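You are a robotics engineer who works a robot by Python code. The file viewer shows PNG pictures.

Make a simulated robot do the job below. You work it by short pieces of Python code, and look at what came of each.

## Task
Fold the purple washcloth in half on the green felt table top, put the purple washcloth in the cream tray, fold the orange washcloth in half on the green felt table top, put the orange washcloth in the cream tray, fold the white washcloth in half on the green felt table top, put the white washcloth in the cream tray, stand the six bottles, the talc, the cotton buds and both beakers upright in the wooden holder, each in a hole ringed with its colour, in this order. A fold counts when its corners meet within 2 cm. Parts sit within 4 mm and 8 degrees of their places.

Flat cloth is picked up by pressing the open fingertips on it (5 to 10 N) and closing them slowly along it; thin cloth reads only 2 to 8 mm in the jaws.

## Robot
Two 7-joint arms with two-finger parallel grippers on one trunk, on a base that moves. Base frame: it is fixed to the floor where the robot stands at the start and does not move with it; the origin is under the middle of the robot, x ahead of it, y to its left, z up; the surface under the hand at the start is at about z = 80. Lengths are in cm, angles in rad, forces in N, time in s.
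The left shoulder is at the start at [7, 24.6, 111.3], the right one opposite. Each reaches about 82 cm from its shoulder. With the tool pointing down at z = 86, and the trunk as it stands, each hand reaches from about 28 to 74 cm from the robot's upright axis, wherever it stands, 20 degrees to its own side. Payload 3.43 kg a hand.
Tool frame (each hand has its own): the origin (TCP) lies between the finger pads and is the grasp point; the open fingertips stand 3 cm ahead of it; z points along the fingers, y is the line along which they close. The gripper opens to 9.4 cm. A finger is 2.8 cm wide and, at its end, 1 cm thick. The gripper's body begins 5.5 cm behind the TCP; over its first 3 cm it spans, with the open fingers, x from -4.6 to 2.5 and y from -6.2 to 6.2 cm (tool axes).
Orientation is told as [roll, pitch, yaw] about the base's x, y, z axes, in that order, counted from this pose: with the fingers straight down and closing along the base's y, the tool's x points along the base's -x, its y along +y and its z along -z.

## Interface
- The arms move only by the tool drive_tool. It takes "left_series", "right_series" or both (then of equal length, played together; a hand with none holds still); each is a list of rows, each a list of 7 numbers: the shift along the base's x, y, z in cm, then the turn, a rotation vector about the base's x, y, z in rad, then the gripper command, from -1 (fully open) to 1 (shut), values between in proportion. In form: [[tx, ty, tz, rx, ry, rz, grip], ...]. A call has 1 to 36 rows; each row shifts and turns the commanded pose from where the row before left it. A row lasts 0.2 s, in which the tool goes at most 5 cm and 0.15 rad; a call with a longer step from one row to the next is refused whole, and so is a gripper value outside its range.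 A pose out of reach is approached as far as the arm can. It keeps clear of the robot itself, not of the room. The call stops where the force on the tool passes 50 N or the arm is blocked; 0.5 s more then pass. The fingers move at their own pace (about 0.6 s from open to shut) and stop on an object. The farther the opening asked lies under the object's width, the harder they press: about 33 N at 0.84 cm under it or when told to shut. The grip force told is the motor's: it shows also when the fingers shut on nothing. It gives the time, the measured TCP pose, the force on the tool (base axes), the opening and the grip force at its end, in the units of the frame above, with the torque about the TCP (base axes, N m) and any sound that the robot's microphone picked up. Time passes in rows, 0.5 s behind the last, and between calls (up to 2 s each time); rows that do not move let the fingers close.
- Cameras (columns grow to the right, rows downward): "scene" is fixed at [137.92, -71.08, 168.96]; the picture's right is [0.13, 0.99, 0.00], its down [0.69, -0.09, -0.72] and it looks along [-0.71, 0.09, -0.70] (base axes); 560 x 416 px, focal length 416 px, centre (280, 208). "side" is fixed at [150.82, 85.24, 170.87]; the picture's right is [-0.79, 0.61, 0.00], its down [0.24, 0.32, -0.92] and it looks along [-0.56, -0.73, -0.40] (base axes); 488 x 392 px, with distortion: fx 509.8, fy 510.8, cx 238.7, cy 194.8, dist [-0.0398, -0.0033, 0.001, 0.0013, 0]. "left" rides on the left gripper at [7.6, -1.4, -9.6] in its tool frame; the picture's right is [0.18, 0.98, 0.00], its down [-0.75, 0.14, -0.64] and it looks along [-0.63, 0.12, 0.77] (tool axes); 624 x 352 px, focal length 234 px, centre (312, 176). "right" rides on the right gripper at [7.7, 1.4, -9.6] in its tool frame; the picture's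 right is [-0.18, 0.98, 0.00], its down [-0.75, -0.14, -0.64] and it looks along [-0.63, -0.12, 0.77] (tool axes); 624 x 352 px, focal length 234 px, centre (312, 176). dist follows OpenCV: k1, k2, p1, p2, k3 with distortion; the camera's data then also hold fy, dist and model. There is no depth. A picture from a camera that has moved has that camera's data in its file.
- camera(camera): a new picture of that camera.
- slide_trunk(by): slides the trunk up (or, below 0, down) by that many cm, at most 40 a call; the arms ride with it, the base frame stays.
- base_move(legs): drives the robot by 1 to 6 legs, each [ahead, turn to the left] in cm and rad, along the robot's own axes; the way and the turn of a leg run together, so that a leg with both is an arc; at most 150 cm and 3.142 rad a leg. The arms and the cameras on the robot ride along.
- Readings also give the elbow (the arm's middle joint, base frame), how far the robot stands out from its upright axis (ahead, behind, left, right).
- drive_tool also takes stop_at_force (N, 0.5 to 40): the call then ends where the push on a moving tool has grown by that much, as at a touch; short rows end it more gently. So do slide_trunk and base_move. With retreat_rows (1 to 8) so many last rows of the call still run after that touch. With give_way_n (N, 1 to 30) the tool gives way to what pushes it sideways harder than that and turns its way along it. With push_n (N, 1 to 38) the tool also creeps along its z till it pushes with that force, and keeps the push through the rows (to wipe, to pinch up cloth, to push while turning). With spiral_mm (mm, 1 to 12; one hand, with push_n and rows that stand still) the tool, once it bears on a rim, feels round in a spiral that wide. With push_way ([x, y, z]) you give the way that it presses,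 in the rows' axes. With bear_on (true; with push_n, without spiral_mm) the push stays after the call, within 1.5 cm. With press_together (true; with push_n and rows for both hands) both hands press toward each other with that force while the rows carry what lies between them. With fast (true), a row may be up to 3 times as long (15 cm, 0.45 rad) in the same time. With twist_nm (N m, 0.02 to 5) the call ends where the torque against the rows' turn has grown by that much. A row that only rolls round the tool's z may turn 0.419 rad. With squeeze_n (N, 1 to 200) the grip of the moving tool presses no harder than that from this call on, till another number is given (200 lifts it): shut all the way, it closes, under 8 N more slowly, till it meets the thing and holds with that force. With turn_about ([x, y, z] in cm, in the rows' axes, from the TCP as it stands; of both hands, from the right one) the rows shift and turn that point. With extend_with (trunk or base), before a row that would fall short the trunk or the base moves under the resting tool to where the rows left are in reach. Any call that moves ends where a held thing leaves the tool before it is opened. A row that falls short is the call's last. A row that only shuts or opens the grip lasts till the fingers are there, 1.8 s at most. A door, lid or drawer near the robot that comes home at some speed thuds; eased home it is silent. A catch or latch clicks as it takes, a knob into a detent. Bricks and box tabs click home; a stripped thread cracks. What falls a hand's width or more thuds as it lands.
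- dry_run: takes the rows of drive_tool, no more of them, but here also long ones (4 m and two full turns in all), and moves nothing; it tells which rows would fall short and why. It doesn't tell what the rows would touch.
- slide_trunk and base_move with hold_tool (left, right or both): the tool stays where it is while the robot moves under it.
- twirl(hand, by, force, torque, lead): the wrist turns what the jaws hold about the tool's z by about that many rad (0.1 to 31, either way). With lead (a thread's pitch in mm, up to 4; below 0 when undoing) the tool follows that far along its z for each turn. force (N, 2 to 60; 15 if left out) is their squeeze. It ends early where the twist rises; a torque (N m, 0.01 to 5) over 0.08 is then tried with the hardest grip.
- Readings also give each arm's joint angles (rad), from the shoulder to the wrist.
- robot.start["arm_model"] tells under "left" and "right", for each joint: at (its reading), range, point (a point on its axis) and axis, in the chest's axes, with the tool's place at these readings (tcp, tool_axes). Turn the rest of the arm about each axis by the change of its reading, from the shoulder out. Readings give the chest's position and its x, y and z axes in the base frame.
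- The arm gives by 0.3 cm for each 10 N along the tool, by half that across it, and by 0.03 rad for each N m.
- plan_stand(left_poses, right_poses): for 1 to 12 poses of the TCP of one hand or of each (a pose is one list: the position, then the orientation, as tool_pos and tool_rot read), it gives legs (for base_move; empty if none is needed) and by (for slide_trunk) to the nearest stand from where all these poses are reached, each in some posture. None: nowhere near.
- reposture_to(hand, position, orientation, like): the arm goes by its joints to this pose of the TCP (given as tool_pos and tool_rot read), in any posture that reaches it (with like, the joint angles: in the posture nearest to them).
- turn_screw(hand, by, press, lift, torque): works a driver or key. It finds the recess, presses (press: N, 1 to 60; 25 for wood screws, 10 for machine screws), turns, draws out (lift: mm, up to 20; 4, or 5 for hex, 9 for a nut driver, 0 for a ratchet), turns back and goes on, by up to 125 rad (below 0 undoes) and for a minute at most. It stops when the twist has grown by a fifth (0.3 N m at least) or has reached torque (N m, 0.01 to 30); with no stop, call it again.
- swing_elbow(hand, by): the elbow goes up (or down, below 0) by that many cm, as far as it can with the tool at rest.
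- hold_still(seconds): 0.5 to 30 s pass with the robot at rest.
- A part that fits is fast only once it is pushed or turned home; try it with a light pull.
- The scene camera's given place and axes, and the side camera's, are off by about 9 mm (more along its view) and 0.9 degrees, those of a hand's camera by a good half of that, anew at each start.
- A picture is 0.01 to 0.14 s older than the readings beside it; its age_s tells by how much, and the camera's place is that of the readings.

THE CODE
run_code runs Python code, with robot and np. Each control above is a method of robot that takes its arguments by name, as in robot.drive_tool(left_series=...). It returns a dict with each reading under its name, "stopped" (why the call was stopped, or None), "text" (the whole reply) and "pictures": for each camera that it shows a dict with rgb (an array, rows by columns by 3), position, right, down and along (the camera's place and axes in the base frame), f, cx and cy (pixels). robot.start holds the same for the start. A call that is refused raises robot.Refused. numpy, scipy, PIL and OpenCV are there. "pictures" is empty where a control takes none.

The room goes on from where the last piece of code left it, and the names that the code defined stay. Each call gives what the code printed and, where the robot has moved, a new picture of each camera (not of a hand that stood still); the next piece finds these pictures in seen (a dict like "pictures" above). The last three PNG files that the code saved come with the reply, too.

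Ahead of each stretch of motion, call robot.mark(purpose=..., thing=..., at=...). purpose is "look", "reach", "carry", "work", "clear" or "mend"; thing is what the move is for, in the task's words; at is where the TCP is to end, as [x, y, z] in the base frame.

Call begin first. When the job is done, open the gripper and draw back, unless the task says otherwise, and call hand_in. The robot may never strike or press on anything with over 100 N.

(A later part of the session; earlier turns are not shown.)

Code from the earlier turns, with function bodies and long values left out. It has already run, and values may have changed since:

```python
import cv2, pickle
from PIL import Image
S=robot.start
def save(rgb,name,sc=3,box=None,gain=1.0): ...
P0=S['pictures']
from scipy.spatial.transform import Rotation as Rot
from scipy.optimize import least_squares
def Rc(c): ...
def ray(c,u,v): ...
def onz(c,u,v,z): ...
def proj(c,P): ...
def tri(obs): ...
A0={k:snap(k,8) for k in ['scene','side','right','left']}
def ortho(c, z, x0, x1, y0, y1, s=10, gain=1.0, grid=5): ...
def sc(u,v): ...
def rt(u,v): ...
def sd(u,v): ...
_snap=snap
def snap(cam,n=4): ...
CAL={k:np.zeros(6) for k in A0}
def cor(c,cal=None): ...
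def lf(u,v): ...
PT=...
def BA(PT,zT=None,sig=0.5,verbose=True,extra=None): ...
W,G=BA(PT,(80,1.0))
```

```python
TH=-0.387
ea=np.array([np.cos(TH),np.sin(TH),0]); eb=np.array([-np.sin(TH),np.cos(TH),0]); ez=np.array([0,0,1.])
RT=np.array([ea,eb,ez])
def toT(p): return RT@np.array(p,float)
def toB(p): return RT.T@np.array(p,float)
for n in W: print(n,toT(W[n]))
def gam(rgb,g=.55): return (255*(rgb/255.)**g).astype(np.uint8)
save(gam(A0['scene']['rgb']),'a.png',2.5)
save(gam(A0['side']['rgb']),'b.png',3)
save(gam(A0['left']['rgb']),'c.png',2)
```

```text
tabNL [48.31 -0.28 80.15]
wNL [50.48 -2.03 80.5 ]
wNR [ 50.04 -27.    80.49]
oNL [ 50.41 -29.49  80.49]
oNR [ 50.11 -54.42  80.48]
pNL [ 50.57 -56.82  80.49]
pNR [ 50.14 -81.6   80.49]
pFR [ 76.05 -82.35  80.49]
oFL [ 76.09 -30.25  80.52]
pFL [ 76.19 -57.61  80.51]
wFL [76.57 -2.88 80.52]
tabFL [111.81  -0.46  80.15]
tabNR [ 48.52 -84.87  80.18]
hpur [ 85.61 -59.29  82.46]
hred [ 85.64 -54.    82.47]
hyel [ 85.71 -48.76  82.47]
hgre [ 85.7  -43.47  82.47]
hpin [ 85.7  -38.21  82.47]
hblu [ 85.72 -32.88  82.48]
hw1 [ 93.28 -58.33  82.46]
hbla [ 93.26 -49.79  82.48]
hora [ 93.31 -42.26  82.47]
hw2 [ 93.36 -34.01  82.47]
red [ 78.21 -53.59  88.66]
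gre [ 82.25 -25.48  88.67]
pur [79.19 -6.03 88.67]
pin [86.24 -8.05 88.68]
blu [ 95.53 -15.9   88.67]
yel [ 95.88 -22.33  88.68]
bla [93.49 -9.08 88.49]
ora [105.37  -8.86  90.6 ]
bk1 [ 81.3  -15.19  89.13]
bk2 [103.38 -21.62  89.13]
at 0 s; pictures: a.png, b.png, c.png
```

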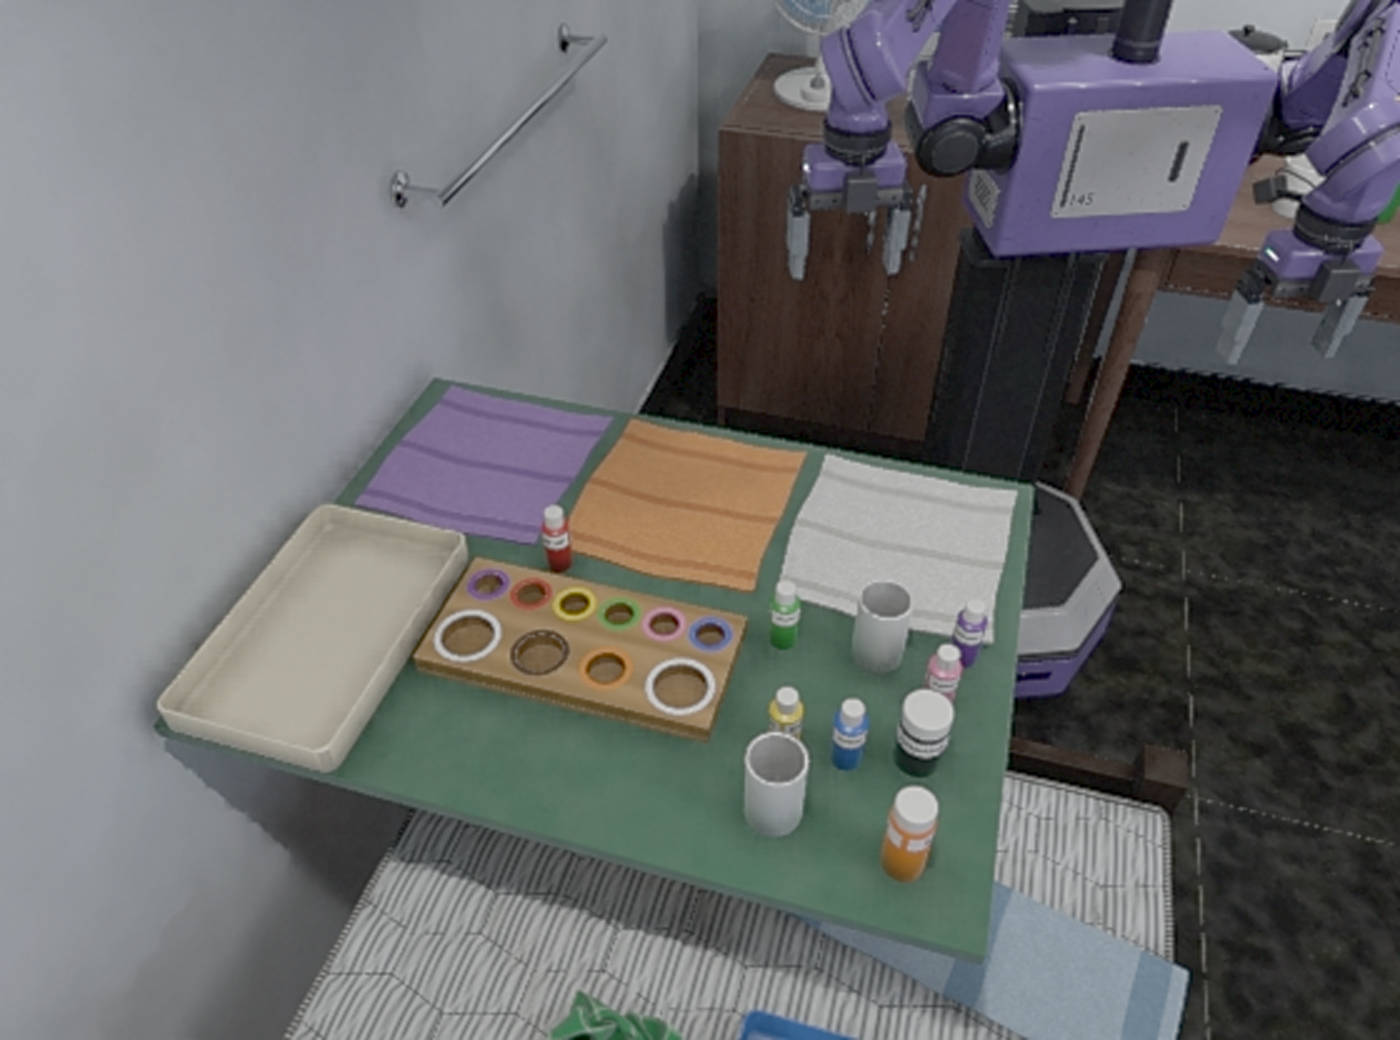

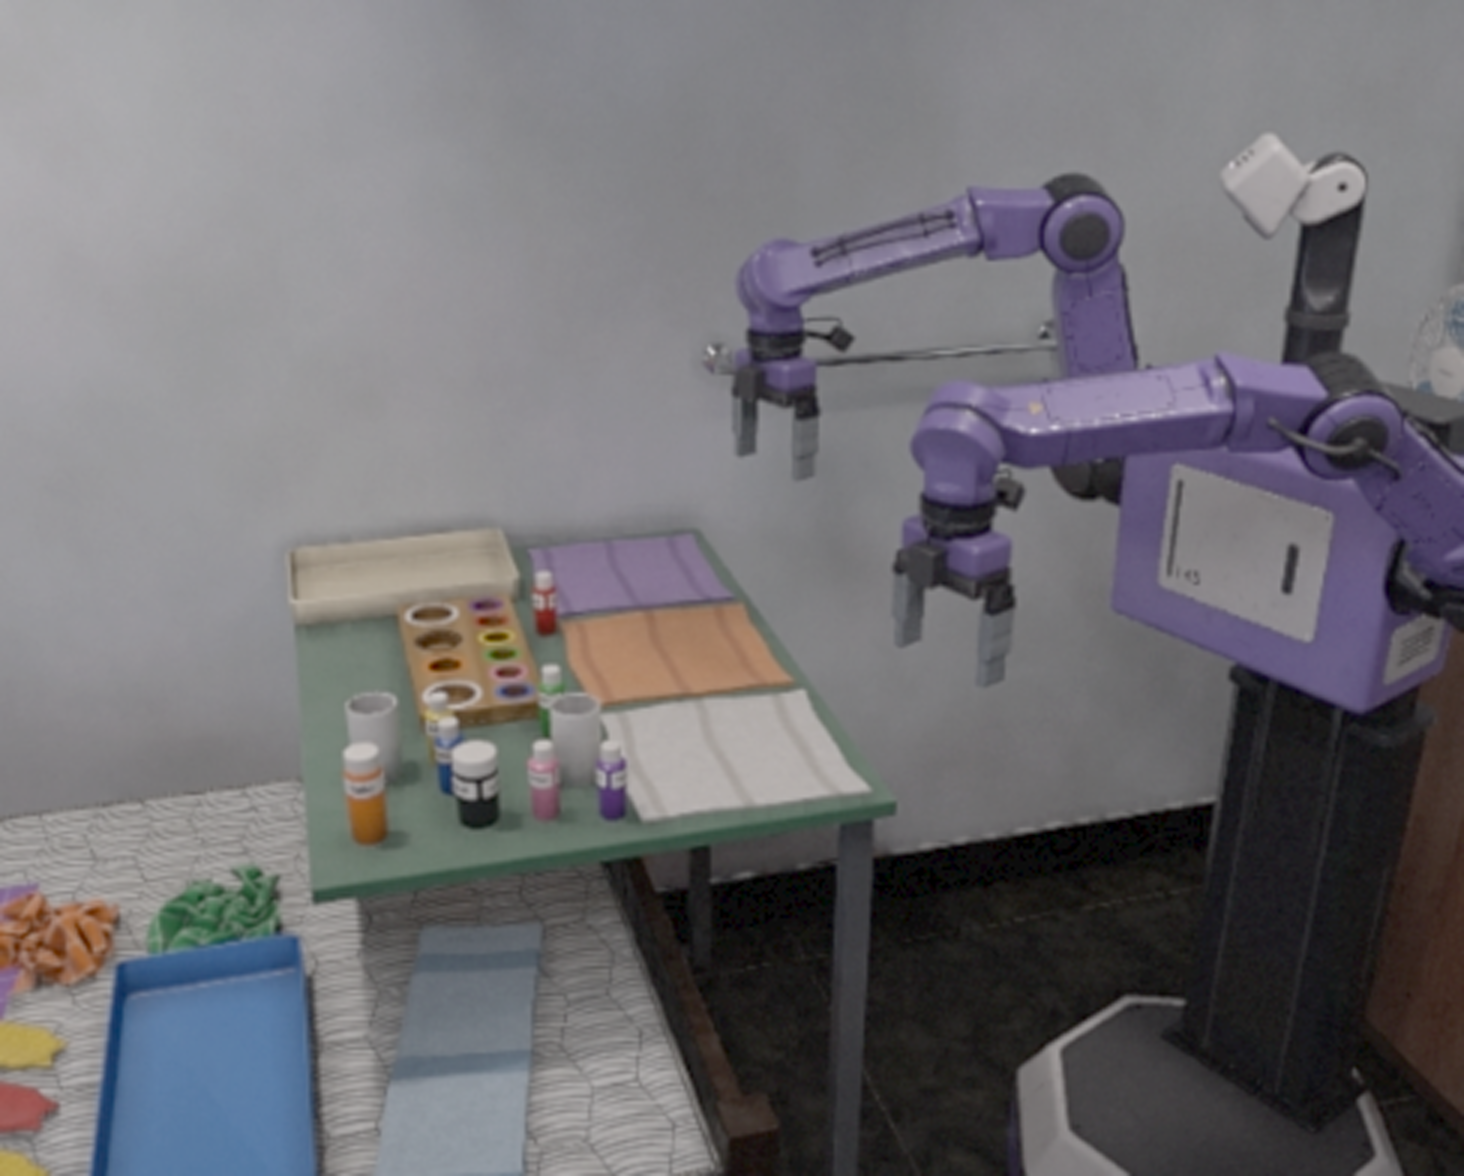

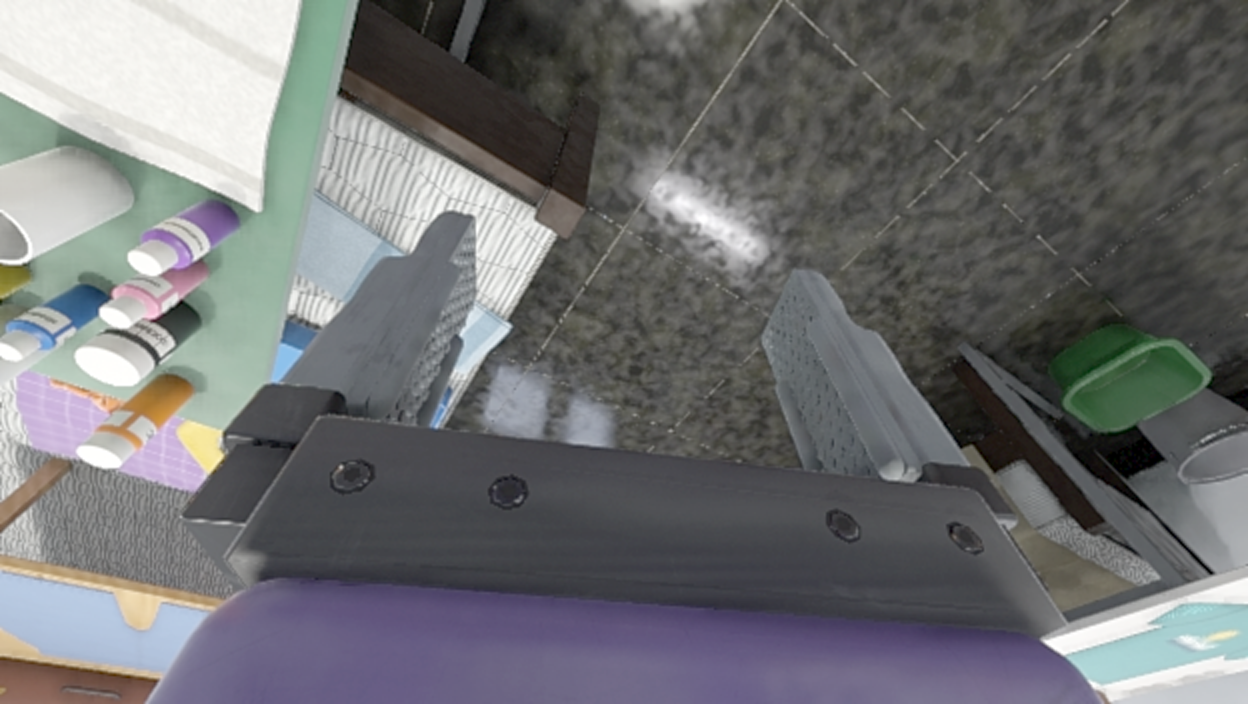

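```python
cS=cor(A0['scene']);cD=cor(A0['side']);cR=cor(A0['right']);cL=cor(A0['left'])
s25=lambda u,v:(cS,(u+.5)/2.5-.5,(v+.5)/2.5-.5)
d3=lambda u,v:(cD,(u+.5)/3-.5,(v+.5)/3-.5)
l2=lambda u,v:(cL,(u+.5)/2-.5,(v+.5)/2-.5)
C=lambda o:(cor(o[0]),o[1],o[2])
for n,o in dict(rail1=[s25(399,188),d3(714,357)],rail2=[s25(565,38),d3(1047,331)],bedpost=[s25(1165,765),d3(745,1115),l2(560,215)],
  trayNR=[C(sc(318,252)),C(sd(434,82))],trayNL=[C(sc(541,296)),C(sd(465,160)),C(rt(262,368))],trayFL=[C(sc(326,641)),C(sd(88,203)),C(rt(358,595))],trayFR=[C(sc(56,570)),C(sd(80,121)),C(rt(166,573))]).items():
    P,e=tri(o);print(n,toT(P),e)
print('wall floor',toT(onz(*s25(660,400),0)),toT(onz(*s25(705,320),0)),toT(onz(*d3(900,905),0)),toT(onz(*d3(1200,862),0)))
print('cabinet',toT(onz(*s25(722,432),0)),toT(onz(*s25(925,462),0)),toT(onz(*d3(1380,1075),0)),toT(onz(*d3(1460,1165),0)))
print('desk leg',toT(onz(*s25(1078,500),0)))
print('leg',toT(onz(*d3(700,968),0)),toT(onz(*l2(455,62),0)))
print('rail bar',toT(onz(*s25(443,200),112)),toT(onz(*s25(603,40),112)))
print('bed rail',toT(onz(*l2(380,10),20)),toT(onz(*l2(585,100),0)))
```

```text
rail1 [ 45.31 -86.36 107.65] [array([0. , 0.2]), array([ 0. , -0.1])]
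rail2 [-10.71 -85.47 107.98] [array([-0. , -0.6]), array([-0.1,  0.4])]
bedpost [72.1  21.46 59.97] [array([-0., -0.]), array([0.1, 0. ]), array([-0. ,  0.1])]
trayNR [ 80.31 -83.33  83.74] [array([-0. , -0.8]), array([-0.3,  0.4])]
trayNL [ 80.39 -64.38  83.92] [array([1. , 0.2]), array([-0.3,  0.4]), array([-2.5,  0.1])]
trayFL [111.43 -64.25  83.91] [array([-0.3,  0.6]), array([ 0.5, -0. ]), array([0. , 0.3])]
trayFR [111.5  -83.75  83.59] [array([-1.1,  0.9]), array([ 0.9, -0.4]), array([1.2, 0.1])]
wall floor [-54.52 -86.1    0.  ] [-94.86 -85.16   0.  ] [  9.34 -84.94   0.  ] [-52.91 -82.13   0.  ]
cabinet [-46.11 -66.58   0.  ] [-48.83 -14.65   0.  ] [-47.98 -20.53   0.  ] [-46.99  -0.41   0.  ]
desk leg [-45.07  22.51   0.  ]
leg [ 50.42 -76.94   0.  ] [79.85 -7.52  0.  ]
rail bar [ 54.18 -74.89 112.  ] [ -0.24 -74.63 112.  ]
bed rail [ 73.65 -17.3   20.  ] [71.02 20.2   0.  ]
at 0 s; pictures: none, as the robot has not moved
```

```python
AM=robot.start['arm_model']
def rv(v): return Rot.from_rotvec(v).as_matrix()
def rod(a,t):
    K=np.array([[0,-a[2],a[1]],[a[2],0,-a[0]],[-a[1],a[0],0]]); return np.eye(3)+np.sin(t)*K+(1-np.cos(t))*K@K
MD={}
for h in AM:
    m=AM[h]; ax=np.array(m['axis']); ax/=np.linalg.norm(ax,axis=1)[:,None]
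    MD[h]=dict(at=np.array(m['at']),lo=np.array(m['range'])[:,0],hi=np.array(m['range'])[:,1],pt=np.array(m['point']),ax=ax,tcp=np.array(m['tcp']),R=Rot.from_matrix(np.array(m['tool_axes']).T).as_matrix())
def fk(h,q):
    m=MD[h]; R=np.eye(3); t=np.zeros(3); pts=[];axs=[]
    for i in range(7):
        pts.append(R@m['pt'][i]+t); axs.append(R@m['ax'][i])
        Ri=rod(m['ax'][i],q[i]-m['at'][i]); t=t+R@(m['pt'][i]-Ri@m['pt'][i]); R=R@Ri
    return R@m['tcp']+t,R@m['R'],np.array(pts),np.array(axs)
R0=np.diag([-1.,1,-1])
def Rz(t): return rod(ez,t)
def toolT(yaw,lean=(0,0)):
    "tool rotation in table axes; yaw deg; lean (deg toward +a, +b) of the wrist from the vertical"
    l=np.radians(lean); return rv([-l[1],l[0],0])@Rz(np.radians(yaw))@R0
def ik(h,p,R,q0,it=80,pull=0.0):
    m=MD[h]; q=np.array(q0,float)
    for _ in range(it):
        P,Rr,pts,axs=fk(h,q); e=np.r_[p-P,20*Rot.from_matrix(R@Rr.T).as_rotvec()]
        if np.linalg.norm(e)<.01: break
        J=np.vstack([np.cross(axs,P-pts).T,20*axs.T]); free=np.ones(7,bool)
        for _ in range(3):
            Jf=J*free; dq=Jf.T@np.linalg.solve(Jf@Jf.T+1.0*np.eye(6),e)
            bad=((q+dq<m['lo']+.02)|(q+dq>m['hi']-.02))&free
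            if not bad.any(): break
            free&=~bad
        dq*=min(1,.3/max(np.abs(dq).max(),1e-9)); q=np.clip(q+dq,m['lo']+.02,m['hi']-.02)
    return q,np.linalg.norm(e)
def chestT(st): # st=(a,b,heading deg,shoulder z)
    return np.array([st[0],st[1],st[3]]),Rz(np.radians(st[2]))
def ikT(h,st,p,R,q0):
    c,Rc_=chestT(st); q,e=ik(h,Rc_.T@(np.array(p)-c),Rc_.T@R,q0); P,Rr,pts,axs=fk(h,q)
    return q,e,pts@Rc_.T+c
# overlay of a body guess
def box(x0,x1,y0,y1,z0,z1):
    V=np.array([[x,y,z] for x in(x0,x1) for y in(y0,y1) for z in(z0,z1)]); return [(V[i],V[j]) for i in range(8) for j in range(i) if bin(i^j).count('1')==1]
def draw(c,segs,s=3,g=.55,col=(255,255,0)):
    im=cv2.resize(gam(c['rgb'],g),None,fx=s,fy=s,interpolation=cv2.INTER_CUBIC)
    for a,b in segs:
        u=(proj(c,[a,b])+.5)*s-.5; cv2.line(im,tuple(np.round(u[0]).astype(int).tolist()),tuple(np.round(u[1]).astype(int).tolist()),col,1,cv2.LINE_AA)
    return im
for n,o in dict(chestBR=[s25(990,250),d3(1113,605)],chestBL=[s25(1218,240),d3(1360,708)],colTR=[s25(965,262),d3(1232,672)],camL=[s25(1272,188),d3(1008,490)]).items(): print(n,*tri(o))
segs=box(-10,10,-10,10,25,88)+box(-10,12,-16,16,93,118)+box(-27,27,-27,27,0,22)
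Image.fromarray(draw(cS,segs)[:900,800:]).save('a.png');Image.fromarray(draw(cD,segs)[:,600:]).save('b.png')
print(robot.dry_run(right_series=[[10,-10,-20,0,0,-1.9,0]])['text'])
```

```text
chestBR [ 11.61 -16.72  95.3 ] [array([ 0., -0.]), array([-0.,  0.])]
chestBL [13.01 16.23 95.85] [array([ 0. , -0.4]), array([-0.2,  0.4])]
colTR [ -8.41 -12.05  81.8 ] [array([ 0. , -0.5]), array([-0.3,  0.5])]
camL [ 47.23  -3.79 121.55] [array([ 0. , -0.2]), array([-0.1,  0.2])]
every row is in reach
at 0 s; pictures: scene, side, a.png, b.png
```

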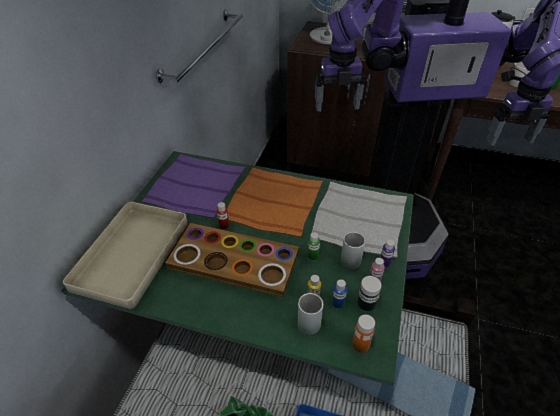

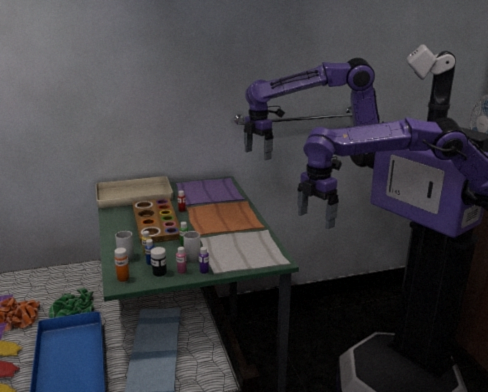

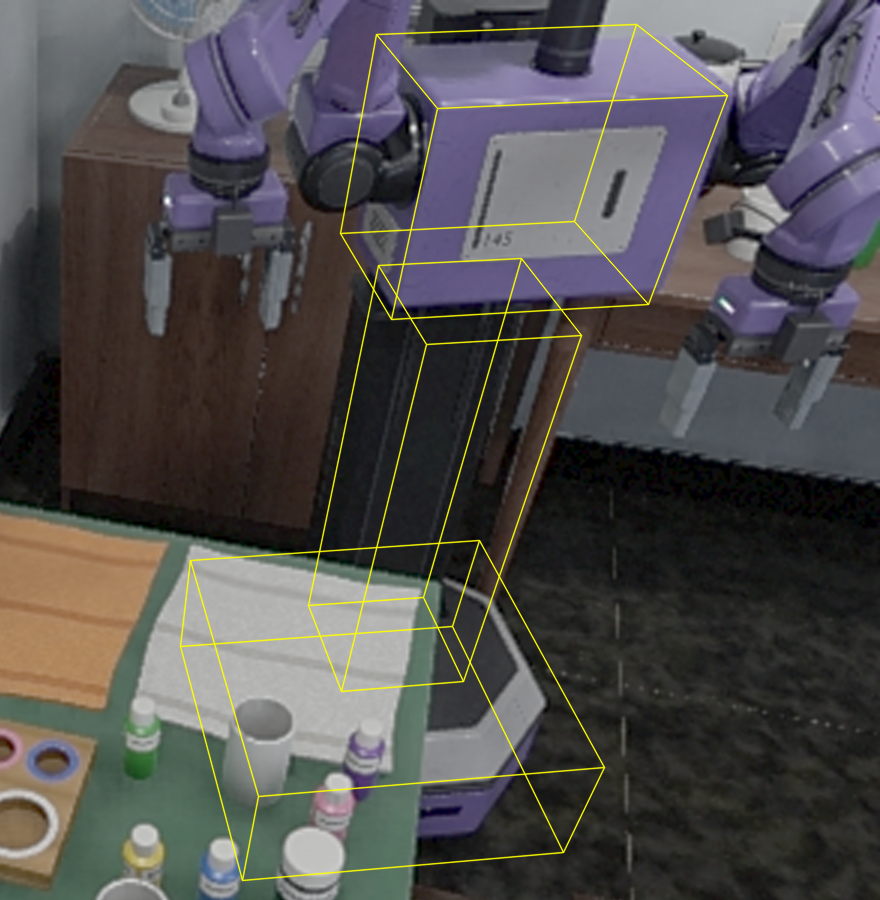

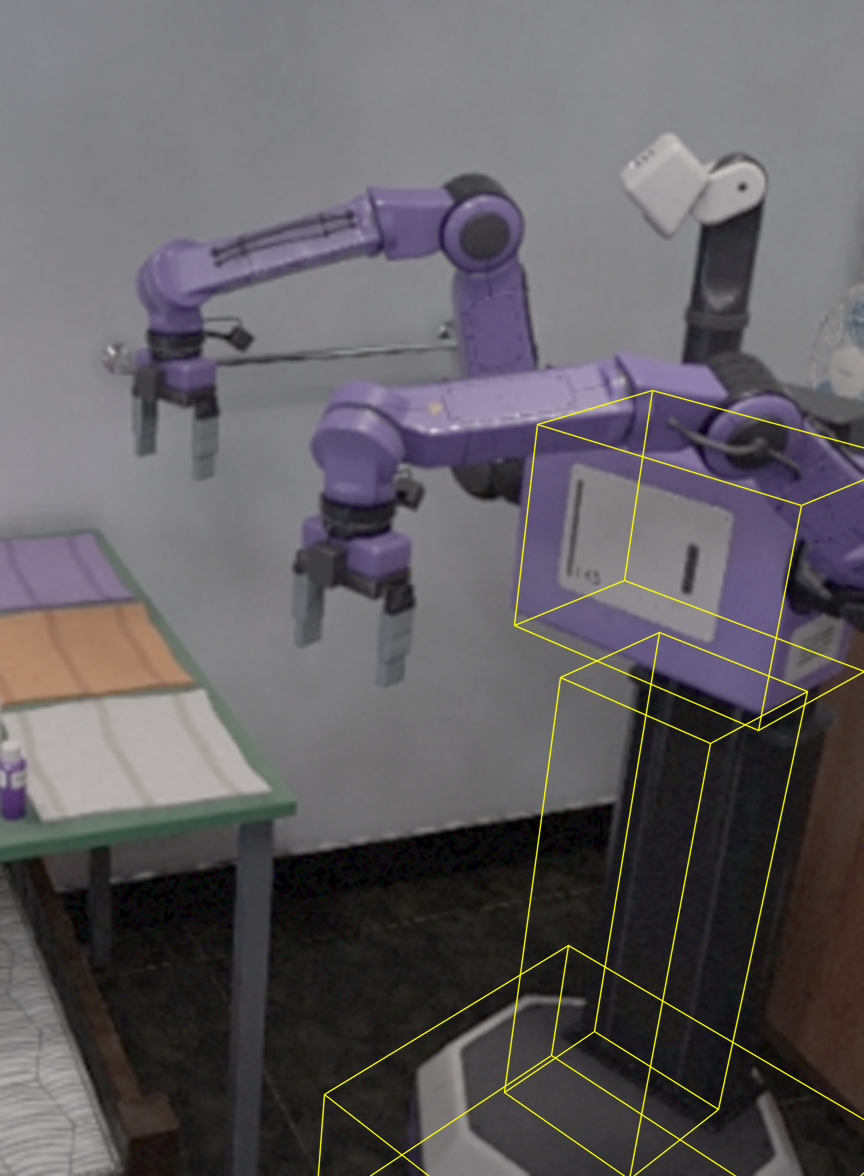

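```python
def sweep(h,st,p,R,n=60,seed=0):
    rng=np.random.default_rng(seed); out=[]
    for i in range(n):
        q0=MD[h]['at']+rng.normal(0,.5,7); q0[6]=rng.uniform(-3,3); q0=np.clip(q0,MD[h]['lo']+.1,MD[h]['hi']-.1)
        q,e,pts=ikT(h,st,p,R,q0)
        if e<.05 and q[5]<0: out.append((q,pts[3]))
    out.sort(key=lambda t:t[1][1]); 
    return out
st=(39,-45,-45,111)
for h,p,yaw,lean in [('right',(87,-70,84),-180,(-10,0)),('right',(87,-70,84),0,(-10,0)),('left',(102,-70,84),-180,(-10,0))]:
    o=sweep(h,st,p,toolT(yaw,lean)); print(h,yaw,len(o))
    for q,el in o[::max(1,len(o)//6)]: print('  ',q,el)
st=(25,-40,-30,111)
for h,p,yaw in [('right',(74,-77,83.5),-90),('right',(74,-77,83.5),90),('left',(74,-61,83.5),-90)]:
    o=sweep(h,st,p,toolT(yaw)); print(h,yaw,len(o))
    for q,el in o[::max(1,len(o)//6)]: print('  ',q,el)
save(gam(A0['side']['rgb'],.45),'a.png',7,(190,260,360,392))
save(gam(A0['left']['rgb'],.45),'b.png',6,(160,0,330,130))
```

```text
right -180 14
   [ 1.65 -0.25  1.16  0.99 -0.97 -1.3  -2.36] [ 52.9  -79.66 111.97]
   [ 1.75 -0.3   1.01  0.99 -0.8  -1.19 -2.43] [ 53.27 -78.44 114.14]
   [ 1.75 -0.31  1.    0.99 -0.79 -1.19 -2.43] [ 53.29 -78.36 114.25]
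   [ 1.77 -0.32  0.97  0.99 -0.76 -1.17 -2.45] [ 53.35 -78.08 114.63]
   [ 1.78 -0.33  0.95  0.99 -0.73 -1.15 -2.46] [ 53.42 -77.8  114.96]
   [ 1.8  -0.34  0.92  0.99 -0.7  -1.14 -2.48] [ 53.48 -77.52 115.28]
   [ 1.81 -0.35  0.9   0.99 -0.66 -1.12 -2.49] [ 53.53 -77.22 115.6 ]
right 0 38
   [ 1.64 -0.25  1.18  0.99 -0.99 -1.31  0.79] [ 52.86 -79.75 111.76]
   [ 1.76 -0.31  0.98  0.99 -0.77 -1.17  0.7 ] [ 53.34 -78.16 114.51]
   [ 1.78 -0.32  0.96  0.99 -0.74 -1.16  0.68] [ 53.39 -77.93 114.79]
   [ 1.79 -0.33  0.94  0.99 -0.71 -1.15  0.67] [ 53.45 -77.67 115.09]
   [ 1.81 -0.35  0.89  0.99 -0.66 -1.12  0.65] [ 53.54 -77.21 115.59]
   [ 1.83 -0.36  0.88  0.99 -0.63 -1.11  0.63] [ 53.59 -76.97 115.82]
   [ 1.85 -0.38  0.84  0.99 -0.58 -1.08  0.61] [ 53.67 -76.49 116.26]
left -180 32
   [ 2.04 -0.33 -0.42  1.29  0.8  -0.89 -2.41] [ 73.97 -56.71 121.14]
   [ 2.11 -0.02 -0.02  1.29  0.07 -0.82 -2.03] [ 79.6  -51.58 123.3 ]
   [ 2.09  0.15  0.19  1.29 -0.3  -0.88 -1.8 ] [ 82.65 -48.44 122.85]
   [ 2.05  0.31  0.4   1.29 -0.59 -0.99 -1.61] [ 85.27 -45.5  121.35]
   [ 1.9   0.52  0.76  1.29 -0.92 -1.22 -1.41] [ 88.26 -41.65 117.38]
   [ 1.82  0.58  0.9   1.29 -1.01 -1.31 -1.35] [ 88.96 -40.55 115.6 ]
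   [ 1.19  0.66  1.93  1.29 -1.45 -1.89 -1.18] [ 88.78 -37.91 102.85]
right -90 45
   [ 1.9  -0.02  0.56  1.03 -0.3  -1.19  1.96] [ 44.23 -77.   118.04]
   [ 1.98 -0.22  0.22  1.03  0.16 -1.11  1.72] [ 45.53 -72.24 119.67]
   [ 2.   -0.28  0.12  1.03  0.3  -1.1   1.65] [ 45.87 -70.76 119.75]
   [ 2.   -0.31  0.08  1.03  0.37 -1.11  1.62] [ 46.02 -70.06 119.73]
   [ 2.   -0.33  0.04  1.03  0.42 -1.11  1.6 ] [ 46.13 -69.54 119.68]
   [ 2.   -0.35  0.02  1.04  0.45 -1.11  1.58] [ 46.19 -69.24 119.66]
   [ 2.   -0.37 -0.01  1.03  0.5  -1.11  1.56] [ 46.28 -68.78 119.58]
right 90 28
   [ 1.69  0.18  1.05  1.03 -0.78 -1.44 -0.93] [ 42.45 -81.58 113.05]
   [ 1.89  0.    0.61  1.03 -0.35 -1.21 -1.15] [ 44.05 -77.58 117.67]
   [ 1.97 -0.17  0.29  1.03  0.05 -1.12 -1.37] [ 45.26 -73.33 119.48]
   [ 1.99 -0.24  0.19  1.03  0.2  -1.11 -1.44] [ 45.64 -71.78 119.71]
   [ 2.   -0.3   0.1   1.03  0.33 -1.1  -1.5 ] [ 45.94 -70.44 119.74]
   [ 2.   -0.32  0.06  1.03  0.4  -1.11 -1.53] [ 46.08 -69.81 119.7 ]
   [ 2.   -0.35  0.02  1.03  0.45 -1.11 -1.56] [ 46.19 -69.22 119.65]
left -90 35
   [ 2.25 -0.37  0.17  1.48  0.37 -0.85 -0.54] [ 57.48 -43.03 125.56]
   [ 2.23 -0.28  0.25  1.48  0.18 -0.84 -0.42] [ 59.37 -41.55 125.65]
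   [ 2.21 -0.23  0.3   1.48  0.06 -0.85 -0.34] [ 60.56 -40.6  125.54]
   [ 2.14 -0.06  0.47  1.48 -0.28 -0.91 -0.1 ] [ 64.07 -37.58 124.43]
   [ 2.09  0.04  0.58  1.48 -0.46 -0.98  0.02] [ 65.97 -35.83 123.22]
   [ 1.91  0.24  0.87  1.48 -0.79 -1.21  0.28] [ 69.7  -31.89 118.7 ]
   [ 1.54  0.41  1.38  1.48 -1.1  -1.63  0.51] [ 71.79 -28.23 109.48]
at 0 s; pictures: a.png, b.png
```

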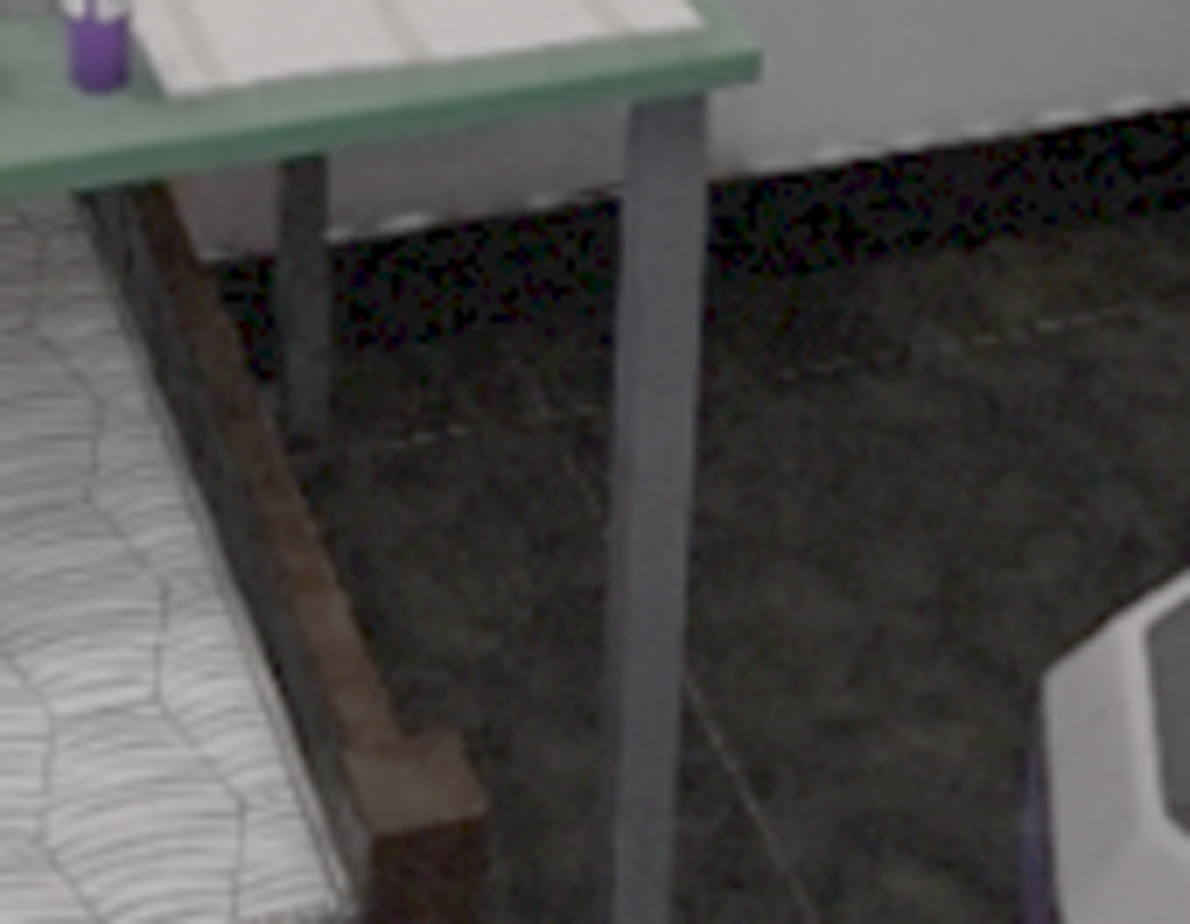

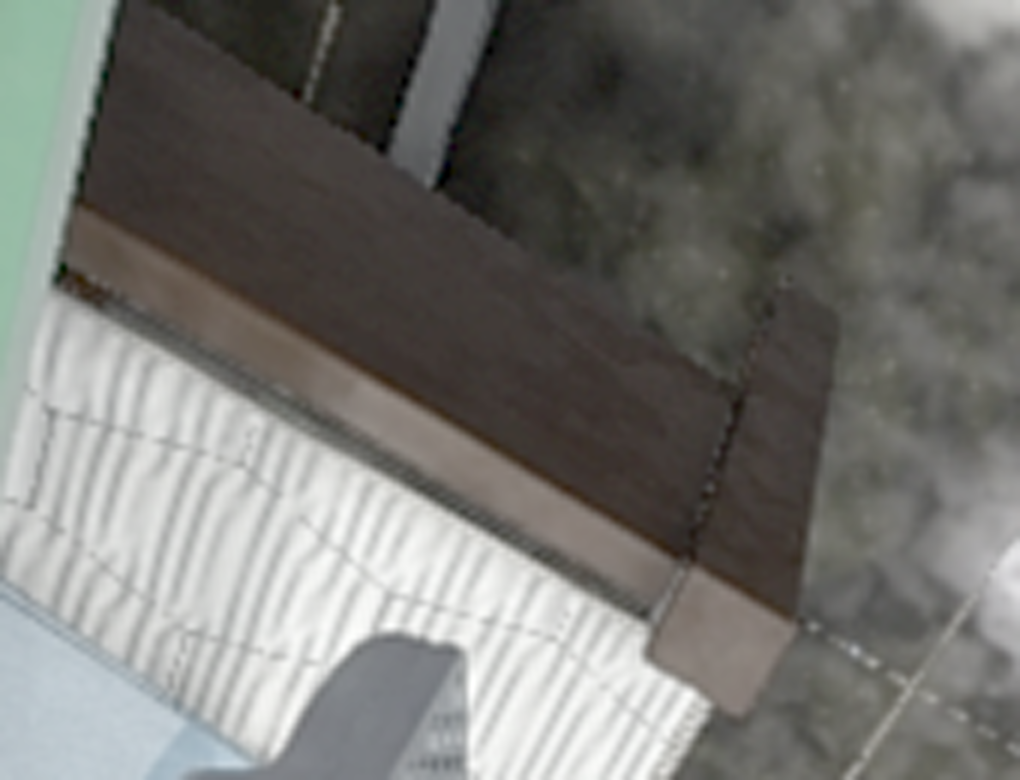

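```python
from scipy.spatial.transform import Slerp
from scipy.interpolate import PchipInterpolator
ST={'last':robot.start}
def upd(r): ST['last']=r; return r
def Rread(rot): return Rot.from_euler('xyz',rot).as_matrix()@R0
def pose(h,r=None):
    r=r or ST['last']; return toT(r[h+'_tool_pos']),RT@Rread(r[h+'_tool_rot'])
def stand(r=None):
    r=r or ST['last']; c=toT(r['chest position']); x=toT(r['chest axes'][0]); return (c[0],c[1],np.degrees(np.arctan2(x[1],x[0])),c[2])
def gcmd(gap): return float(np.clip(1-2*gap/9.4,-1,1))
def spheres(h,st,q):
    c,Rc_=chestT(st); P,Rr,pts,axs=fk(h,q); P=Rc_@P+c; Rr=Rc_@Rr; pts=pts@Rc_.T+c; axs=axs@Rc_.T
    S=[('sh',pts[1]+s*axs[1],6.2) for s in(-3,3)]
    S+=[('up',pts[1]+(pts[3]-pts[1])*t,5.2) for t in np.linspace(.2,.9,6)]+[('el',pts[3],6.5)]
    S+=[('fa',pts[3]+(pts[5]-pts[3])*t,4.2) for t in np.linspace(.15,.85,7)]+[('wr',pts[5],5.6)]
    S+=[('wr2',P+Rr@[0,0,-13],4),('cam',P+Rr@[8.2,1.4 if h=='right' else -1.4,-11],2.4),('blk',P+Rr@[-2.8,0,-7],2.2)]
    S+=[('body',P+Rr@[0,y,z],2.5) for y in(-3.5,0,3.5) for z in(-7.5,-10)]
    return S
def clear(S):
    best={'wall':(99,''),'rail':(99,'')}
    for n,p,r in S:
        d=p[1]+85.6-r
        if d<best['wall'][0]: best['wall']=(round(d,1),n)
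        d=min(np.linalg.norm(p-[np.clip(p[0],-12,46.6),-79.5,107.7])-.9,np.linalg.norm(p-[45.3,min(p[1],-79.5),107.7])-1)-r
        if d<best['rail'][0]: best['rail']=(round(d,1),n)
    return best
def mutual(S1,S2):
    return min((round(np.linalg.norm(p-q)-r-s,1),n,m) for n,p,r in S1 for m,q,s in S2)
def sim(st,seq,qs=None,verbose=True):
    "seq: list of dict h->(p,R); tracks by least joint motion"
    qs=dict(qs or {h:np.array(ST['last'][h+'_joint angles']) for h in MD})
    for i,s in enumerate(seq):
        o=[]
        for h in s:
            qs[h],e,pts=ikT(h,st,s[h][0],s[h][1],qs[h]); c=clear(spheres(h,st,qs[h]))
            o.append('%s e%.1f q2 %.2f q4 %.2f q7 %.2f el%s w%s r%s'%(h[0],e,qs[h][1],qs[h][3],qs[h][6],np.round(pts[3]).astype(int),*['%.0f%s'%c[k] for k in('wall','rail')]))
        if verbose: print(i,' | '.join(o),'%.1f %s %s'%mutual(spheres('left',st,qs['left']),spheres('right',st,qs['right'])))
    return qs
def both(ac,b,ztip,lean=(0,0),sep=17,leanL=None):
    o={}
    for h,s,y in(('right',-1,0),('left',1,-180)):
        R=toolT(y,leanL if (h=='left' and leanL is not None) else lean); o[h]=(np.array([ac+s*sep/2,b,ztip])-3*R[:,2],R)
    return o
S1=(26.6,-36.4,-28,119);S2=(39,-43,-28,119)
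q0={'right':np.array([2.3,-.1,.2,1.6,.2,-1.2,.3]),'left':np.array([2.2,-.1,.4,1.2,-.2,-1,-1.8])}
q1=sim(S1,[both(63.2,-69.7,90),both(63.2,-69.7,80.4),both(63.2,-73.5,92,(0,18)),both(63.2,-62.5,82,(0,30)),both(63.2,-63,80.6),both(68,-66,97,(0,10))],q0)
print()
q2=sim(S2,[both(80.4,-72.6,97,(0,10)),both(95.5,-79,96,(-8,30),16),both(95.5,-79,91,(-8,30),16),both(95.5,-71,82,(-10,20),16),both(95.5,-71,81.5,(-12,5),16)],q1)
```

```text
0 r e0.0 q2 -0.07 q4 2.15 q7 0.04 el[ 39 -68 141] w10body r7wr | l e0.0 q2 -0.31 q4 0.88 q7 -1.44 el[ 63 -40 124] w10body r21wr 5.8 wr wr
1 r e0.0 q2 -0.15 q4 2.02 q7 -0.01 el[ 45 -68 134] w10body r7fa | l e0.0 q2 -0.38 q4 0.67 q7 -1.50 el[ 62 -41 117] w10body r21wr 5.8 wr wr
2 r e0.0 q2 -0.29 q4 2.18 q7 0.40 el[ 39 -61 142] w10body r7body | l e0.0 q2 -0.19 q4 1.11 q7 -1.56 el[ 65 -37 127] w10body r22blk 5.8 wr wr
3 r e0.0 q2 -0.30 q4 1.98 q7 1.69 el[ 47 -64 131] w15el r12sh | l e0.0 q2 0.04 q4 1.65 q7 -1.71 el[ 69 -31 128] w23body r31body 5.8 wr wr
4 r e0.0 q2 0.23 q4 2.06 q7 1.22 el[ 42 -78 130] w1el r7fa | l e0.0 q2 -0.22 q4 1.18 q7 -1.50 el[ 65 -38 124] w17body r24wr 5.8 wr wr
5 r e0.0 q2 0.28 q4 2.02 q7 1.06 el[ 37 -77 139] w2el r12sh | l e0.0 q2 -0.04 q4 1.21 q7 -1.59 el[ 66 -33 131] w16body r28blk 5.8 wr wr

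0 r e0.0 q2 0.28 q4 2.02 q7 1.06 el[ 49 -83 139] w-4el r7sh | l e0.0 q2 -0.04 q4 1.21 q7 -1.59 el[ 78 -40 131] w9body r37blk 5.8 wr wr
1 r e0.0 q2 -0.08 q4 1.43 q7 1.06 el[ 58 -76 133] w3el r7sh | l e0.0 q2 -0.09 q4 0.51 q7 -2.02 el[ 80 -42 120] w6body r44el 2.8 fa wr
2 r e0.0 q2 -0.12 q4 1.39 q7 1.09 el[ 59 -76 130] w3el r7sh | l e0.0 q2 -0.14 q4 0.37 q7 -2.10 el[ 79 -43 116] w6body r42el 2.5 fa wr
3 r e0.0 q2 -0.21 q4 1.32 q7 1.16 el[ 61 -74 125] w5el r7sh | l e0.0 q2 0.01 q4 0.73 q7 -2.00 el[ 82 -40 117] w12body r46el 3.6 fa wr
4 r e0.0 q2 0.01 q4 1.39 q7 0.95 el[ 60 -80 124] w-1el r7sh | l e0.9 q2 -0.22 q4 0.34 q7 -1.86 el[ 77 -44 113] w10body r40el 2.8 fa wr
at 0 s; pictures: none, as the robot has not moved
```

```python
from scipy.optimize import fsolve
def arc(s,d,ph,t=1):
    d*=t;ph*=t; ch=d*np.sinc(ph/2/np.pi); return np.array([s[0]+ch*np.cos(s[2]+ph/2),s[1]+ch*np.sin(s[2]+ph/2),s[2]+ph])
def legs2(s0,s1,d1):
    a=np.array([s0[0],s0[1],np.radians(s0[2])]); b=np.array([s1[0],s1[1],np.radians(s1[2])])
    dv=b[:2]-a[:2]; sg=np.sign(dv@[np.cos(b[2]),np.sin(b[2])]); ang=np.arctan2(sg*dv[1],sg*dv[0])
    x=fsolve(lambda x:arc(arc(a,d1,x[0]),x[1],x[2])-b,[2*ang-b[2]-a[2],sg*np.linalg.norm(dv),2*(b[2]-ang)])
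    return [[float(d1),float(x[0])],[float(x[1]),float(x[2])]]
def along(s0,legs,n=6):
    a=np.array([s0[0],s0[1],np.radians(s0[2])]); out=[]
    for d,ph in legs:
        out+=[arc(a,d,ph,t) for t in np.linspace(0,1,n+1)[1:]]; a=out[-1]
    return [(p[0],p[1],np.degrees(p[2]),s0[3]) for p in out]
def rows_for(h,wps,n,start=None):
    "wps: list of (t,p,R,gap) with t in (0,1]; smooth path from the present pose"
    p0,Rs=start or pose(h); g0=GAP[h]
    ts=np.array([0]+[w[0] for w in wps]); P=np.array([p0]+[w[1] for w in wps]); Rr=Rot.from_matrix(np.array([Rs]+[w[2] for w in wps])); g=np.array([g0]+[w[3] for w in wps])
    u=np.linspace(0,1,n+1); e=min(.5,EASE[0]/n); v=1/(1-e)
    u=np.where(u<e,v*u*u/(2*e),np.where(u>1-e,1-v*(1-u)**2/(2*e),v*(u-e/2))).clip(0,1)
    Pu=PchipInterpolator(ts,P)(u); Ru=Slerp(ts,Rr)(u); gu=np.interp(u,ts,g)
    rows=[[*toB(Pu[i+1]-Pu[i]),*toB((Ru[i+1]*Ru[i].inv()).as_rotvec()),gcmd(gu[i+1])] for i in range(n)]
    return np.array(rows),list(zip(Pu,Ru.as_matrix()))
EASE=[2.0]; GAP={'left':9.4,'right':9.4}
def plan(wd,vmax=3.8,wmax=.135,nmin=2,starts=None):
    for n in range(nmin,200):
        o={h:rows_for(h,wd[h],n,(starts or {}).get(h)) for h in wd}
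        if all(np.linalg.norm(r[:,:3],axis=1).max()<=vmax and np.linalg.norm(r[:,3:6],axis=1).max()<=wmax for r,_ in o.values()): return o
def report(r):
    st=stand(r); print('t',r['t'],'stopped:',r['stopped'],'stand',np.round(st,1))
    for h in('left','right'):
        p,R=pose(h,r); q=np.array(r[h+'_joint angles'])
        print(' ',h,'tcp',p,'tip',p+3*R[:,2],'gap',r[h+'_finger_gap'],'F',toT(r[h+'_contact_force']),'M',toT(r[h+'_moment']),'el',np.round(toT(r[h+'_elbow']),1),'q',q,{k:'%.1f%s'%v for k,v in clear(spheres(h,st,q)).items()})
    ex=[l for l in r['text'].split('\n') if not any(l.startswith(k) for k in('t:','left_','right_','trunk travel','robot x','stands out','chest '))]
    if ex: print('  >',' / '.join(ex))
def run(o,quiet=False,**kw):
    r=upd(robot.drive_tool(**{h+'_series':o[h][0].tolist() for h in o},**kw))
    for h in o: GAP[h]=(1-o[h][0][-1,6])*4.7
    if not quiet: report(r)
    return r
def dry(o): 
    t=robot.dry_run(**{h+'_series':o[h][0].tolist() for h in o})['text']; print('dry:',len(next(iter(o.values()))[0]),'rows;',t); return t
def simo(o,st=None,k=4):
    n=len(next(iter(o.values()))[1]); qs=None; st=st or stand()
    for i in range(n): qs=sim(st,[{h:o[h][1][i] for h in o}],qs,verbose=(i%k==0 or i==n-1))
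    return qs
s0=stand(); print(s0)
c0,Rc0=chestT(s0)
trav={'right':[(1,c0+Rc0@[40,-16,-12],toolT(s0[2]+28),5.6)],'left':[(1,c0+Rc0@[52,-1,-10],toolT(s0[2]-152),5.6)]}
o=plan(trav); dry(o); qs=simo(o)
L=legs2(s0,S1,6); print(L)
for s in along((*s0[:3],119),L): print(np.round(s,0),[{k:'%.1f%s'%v for k,v in clear(spheres(h,s,qs[h])).items()} for h in qs])
```

```text
(np.float64(0.016808694238223745), np.float64(-0.01474678941349282), np.float64(22.17346667156286), np.float64(111.32))
dry: 22 rows; right hand would fall short: row 9, 10, 11, 12, 13, 14, 15, 16, 17, 18, 19, 20, 21, 22 (row 9: the arm would meet the robot's body; short by 1.6 cm and 0.017 rad; another posture of the arm reaches the last pose; with extend_with the robot looks for a place from which the rows are in reach)
0 r e0.0 q2 -0.06 q4 1.73 q7 -0.24 el[ 23 -17 139] w53body r49body | l e0.0 q2 -0.22 q4 0.95 q7 1.15 el[ 19  26 130] w98cam r92cam 31.2 el el
0 r e0.0 q2 -0.19 q4 1.87 q7 -0.34 el[ 22 -14 139] w57body r51sh | l e0.0 q2 -0.17 q4 1.03 q7 0.78 el[ 19  27 130] w99body r92body 28.9 el el
0 r e0.0 q2 -0.36 q4 2.01 q7 -0.46 el[ 20  -9 138] w58sh r51sh | l e0.0 q2 -0.09 q4 1.11 q7 0.31 el[ 19  29 130] w99wr r92body 25.0 wr wr
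0 r e1.5 q2 -0.36 q4 2.04 q7 -0.44 el[ 20  -9 138] w58sh r51sh | l e0.0 q2 -0.01 q4 1.19 q7 -0.14 el[ 20  32 129] w99wr r93blk 19.7 wr wr
0 r e2.2 q2 -0.36 q4 2.07 q7 -0.40 el[ 20  -8 137] w58sh r51sh | l e0.0 q2 0.06 q4 1.27 q7 -0.58 el[ 20  34 127] w99wr r92blk 13.9 wr wr
0 r e0.0 q2 0.16 q4 2.17 q7 0.25 el[ 25 -21 139] w58sh r51sh | l e0.0 q2 0.13 q4 1.33 q7 -1.02 el[ 20  36 125] w99wr r92wr 9.3 wr wr
0 r e0.0 q2 0.14 q4 2.16 q7 0.25 el[ 25 -20 139] w58sh r51sh | l e0.0 q2 0.14 q4 1.35 q7 -1.13 el[ 20  37 125] w99wr r92wr 8.1 wr wr
[[6.0, -1.875076379646142], [42.065165488940025, 0.9993841890877296]]
[  1.   0.   4. 119.] [{'wall': '83.1wr', 'rail': '77.1body'}, {'wall': '52.9el', 'rail': '49.7sh'}]
[  2.   0. -14. 119.] [{'wall': '66.6body', 'rail': '60.6body'}, {'wall': '48.6el', 'rail': '47.3sh'}]
[  3.  -0. -32. 119.] [{'wall': '51.3body', 'rail': '45.0body'}, {'wall': '44.8body', 'rail': '38.4body'}]
[  4.  -1. -49. 119.] [{'wall': '38.8body', 'rail': '32.9body'}, {'wall': '38.2body', 'rail': '31.8body'}]
[  4.  -2. -67. 119.] [{'wall': '29.0cam', 'rail': '24.7body'}, {'wall': '35.2wr', 'rail': '29.3body'}]
[  4.  -3. -85. 119.] [{'wall': '22.4cam', 'rail': '19.1cam'}, {'wall': '36.1wr', 'rail': '30.7blk'}]
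[  6. -10. -76. 119.] [{'wall': '17.8cam', 'rail': '15.4cam'}, {'wall': '27.7wr', 'rail': '22.3body'}]
[  8. -16. -66. 119.] [{'wall': '15.0cam', 'rail': '11.9body'}, {'wall': '20.7wr', 'rail': '15.3body'}]
[ 11. -22. -57. 119.] [{'wall': '13.6wr', 'rail': '10.0body'}, {'wall': '15.4wr', 'rail': '10.3body'}]
[ 16. -28. -47. 119.] [{'wall': '13.1body', 'rail': '9.8body'}, {'wall': '11.7body', 'rail': '7.2body'}]
[ 21. -33. -38. 119.] [{'wall': '14.6body', 'rail': '16.5body'}, {'wall': '10.0body', 'rail': '5.9body'}]
[ 27. -36. -28. 119.] [{'wall': '17.9body', 'rail': '26.9blk'}, {'wall': '10.3body', 'rail': '8.9body'}]
at 0 s; pictures: scene, side
```

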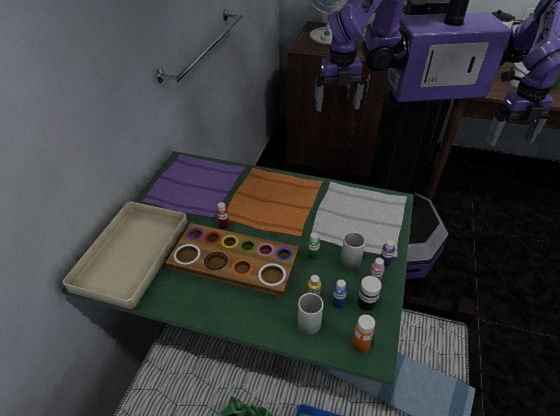

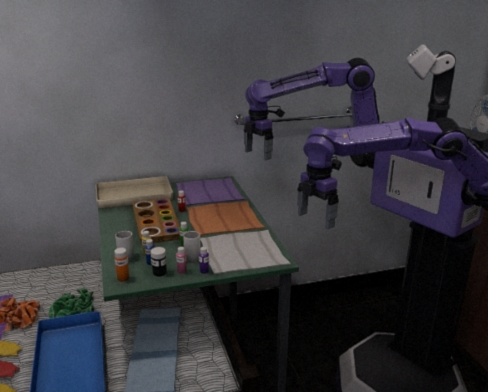

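```python
def ik_q2(h,st,p,R,q0,q2):
    m=MD[h]; lo,hi=m['lo'][1],m['hi'][1]; m['lo'][1]=q2-.0201; m['hi'][1]=q2+.0201
    q0=np.array(q0,float); q0[1]=q2
    try: return ikT(h,st,p,R,q0)
    finally: m['lo'][1],m['hi'][1]=lo,hi
def eul(R): return Rot.from_matrix(RT.T@R@R0.T).as_euler('xyz').tolist()
p=c0+Rc0@[41,-17,-12];R=toolT(s0[2]+28)
q,e,pts=ik_q2('right',s0,p,R,[2.5,0,.3,2.1,0,-1.4,.2],0.05);print(q,e,pts[3],eul(R))
robot.mark(purpose='reach',thing='purple washcloth',at=toB([54.7,-69.7,83.5]).tolist())
r=upd(robot.reposture_to(hand='right',position=toB(p).tolist(),orientation=eul(R),like=q.tolist()));report(r)
r=upd(robot.slide_trunk(by=6));report(r)
st=stand()
# fold sequence of stand S1, tried from here in the robot's own frame
def rel(seq,sfrom,sto):
    c1,R1=chestT(sfrom);c2,R2=chestT(sto); M=R2@R1.T
    return [{h:(c2+M@(s[h][0]-c1),M@s[h][1]) for h in s} for s in seq]
def dryseq(seq):
    ser={}
    for h in seq[0]:
        p,R=pose(h); rows=[]
        for s in seq:
            rows.append([*toB(s[h][0]-p),*toB(Rot.from_matrix(s[h][1]@R.T).as_rotvec()),0.]); p,R=s[h]
        ser[h+'_series']=np.array(rows).tolist()
    t=robot.dry_run(**ser)['text']; print('dry:',t)
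S1=(26.6,-36.4,-28,st[3]);S2=(39,-43,-28,st[3])
seqA=[both(63.2,-69.7,90),both(63.2,-69.7,80.4),both(63.2,-73.5,92,(0,18)),both(63.2,-62.5,82,(0,30)),both(63.2,-63,86),both(63.2,-63,80.6),both(68,-68,97,(0,10))]
seqB=[both(95.5,-79,96,(-8,30),16),both(95.5,-79,91,(-8,30),16),both(95.5,-71,82,(-10,20),16),both(95.5,-71,81.5,(-12,10),16)]
dryseq(rel(seqA,S1,st)+rel(seqB,S2,st))
```

```text
[ 2.93  0.05  0.26  2.13  0.12 -0.95  0.1 ] 0.0020011131854134135 [ 24.3  -17.44 139.03] [0.0, 0.0, 0.4886921905584124]
t 2.0 stopped: None stand [  0.   -0.   22.2 111.3]
  left tcp [ 52.33  18.99 109.95] tip [ 52.33  18.99 106.95] gap 9.4 F [-0.39  0.16  0.2 ] M [-0.03 -0.05  0.  ] el [ 19.5  25.9 130.1] q [ 2.39 -0.22  0.59  0.95  0.29 -1.75  1.15] {'wall': '97.8cam', 'rail': '91.6cam'}
  right tcp [44.4  -0.33 99.33] tip [44.39 -0.34 96.33] gap 9.4 F [ 0.26 -0.65 -0.3 ] M [ 0.1  -0.    0.05] el [ 24.2 -17.3 139. ] q [ 2.93  0.05  0.26  2.13  0.12 -0.96  0.1 ] {'wall': '58.1sh', 'rail': '51.3sh'}
t 3.4 stopped: None stand [  0.    0.   22.2 117.3]
  left tcp [ 52.29  18.98 115.95] tip [ 52.29  18.98 112.95] gap 9.4 F [0.03 0.45 0.2 ] M [-0.05 -0.01  0.  ] el [ 19.4  25.8 136.1] q [ 2.4  -0.22  0.59  0.95  0.29 -1.75  1.15] {'wall': '97.8cam', 'rail': '92.7cam'}
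  right tcp [ 44.42  -0.27 105.27] tip [ 44.41  -0.28 102.27] gap 9.4 F [ 0.19 -0.46 -0.7 ] M [ 0.06 -0.01  0.03] el [ 24.4 -17.4 145. ] q [ 2.93  0.05  0.26  2.13  0.11 -0.96  0.11] {'wall': '58.1sh', 'rail': '52.0sh'}
dry: every row is in reach
at 3 s; pictures: scene, right, left, side
```

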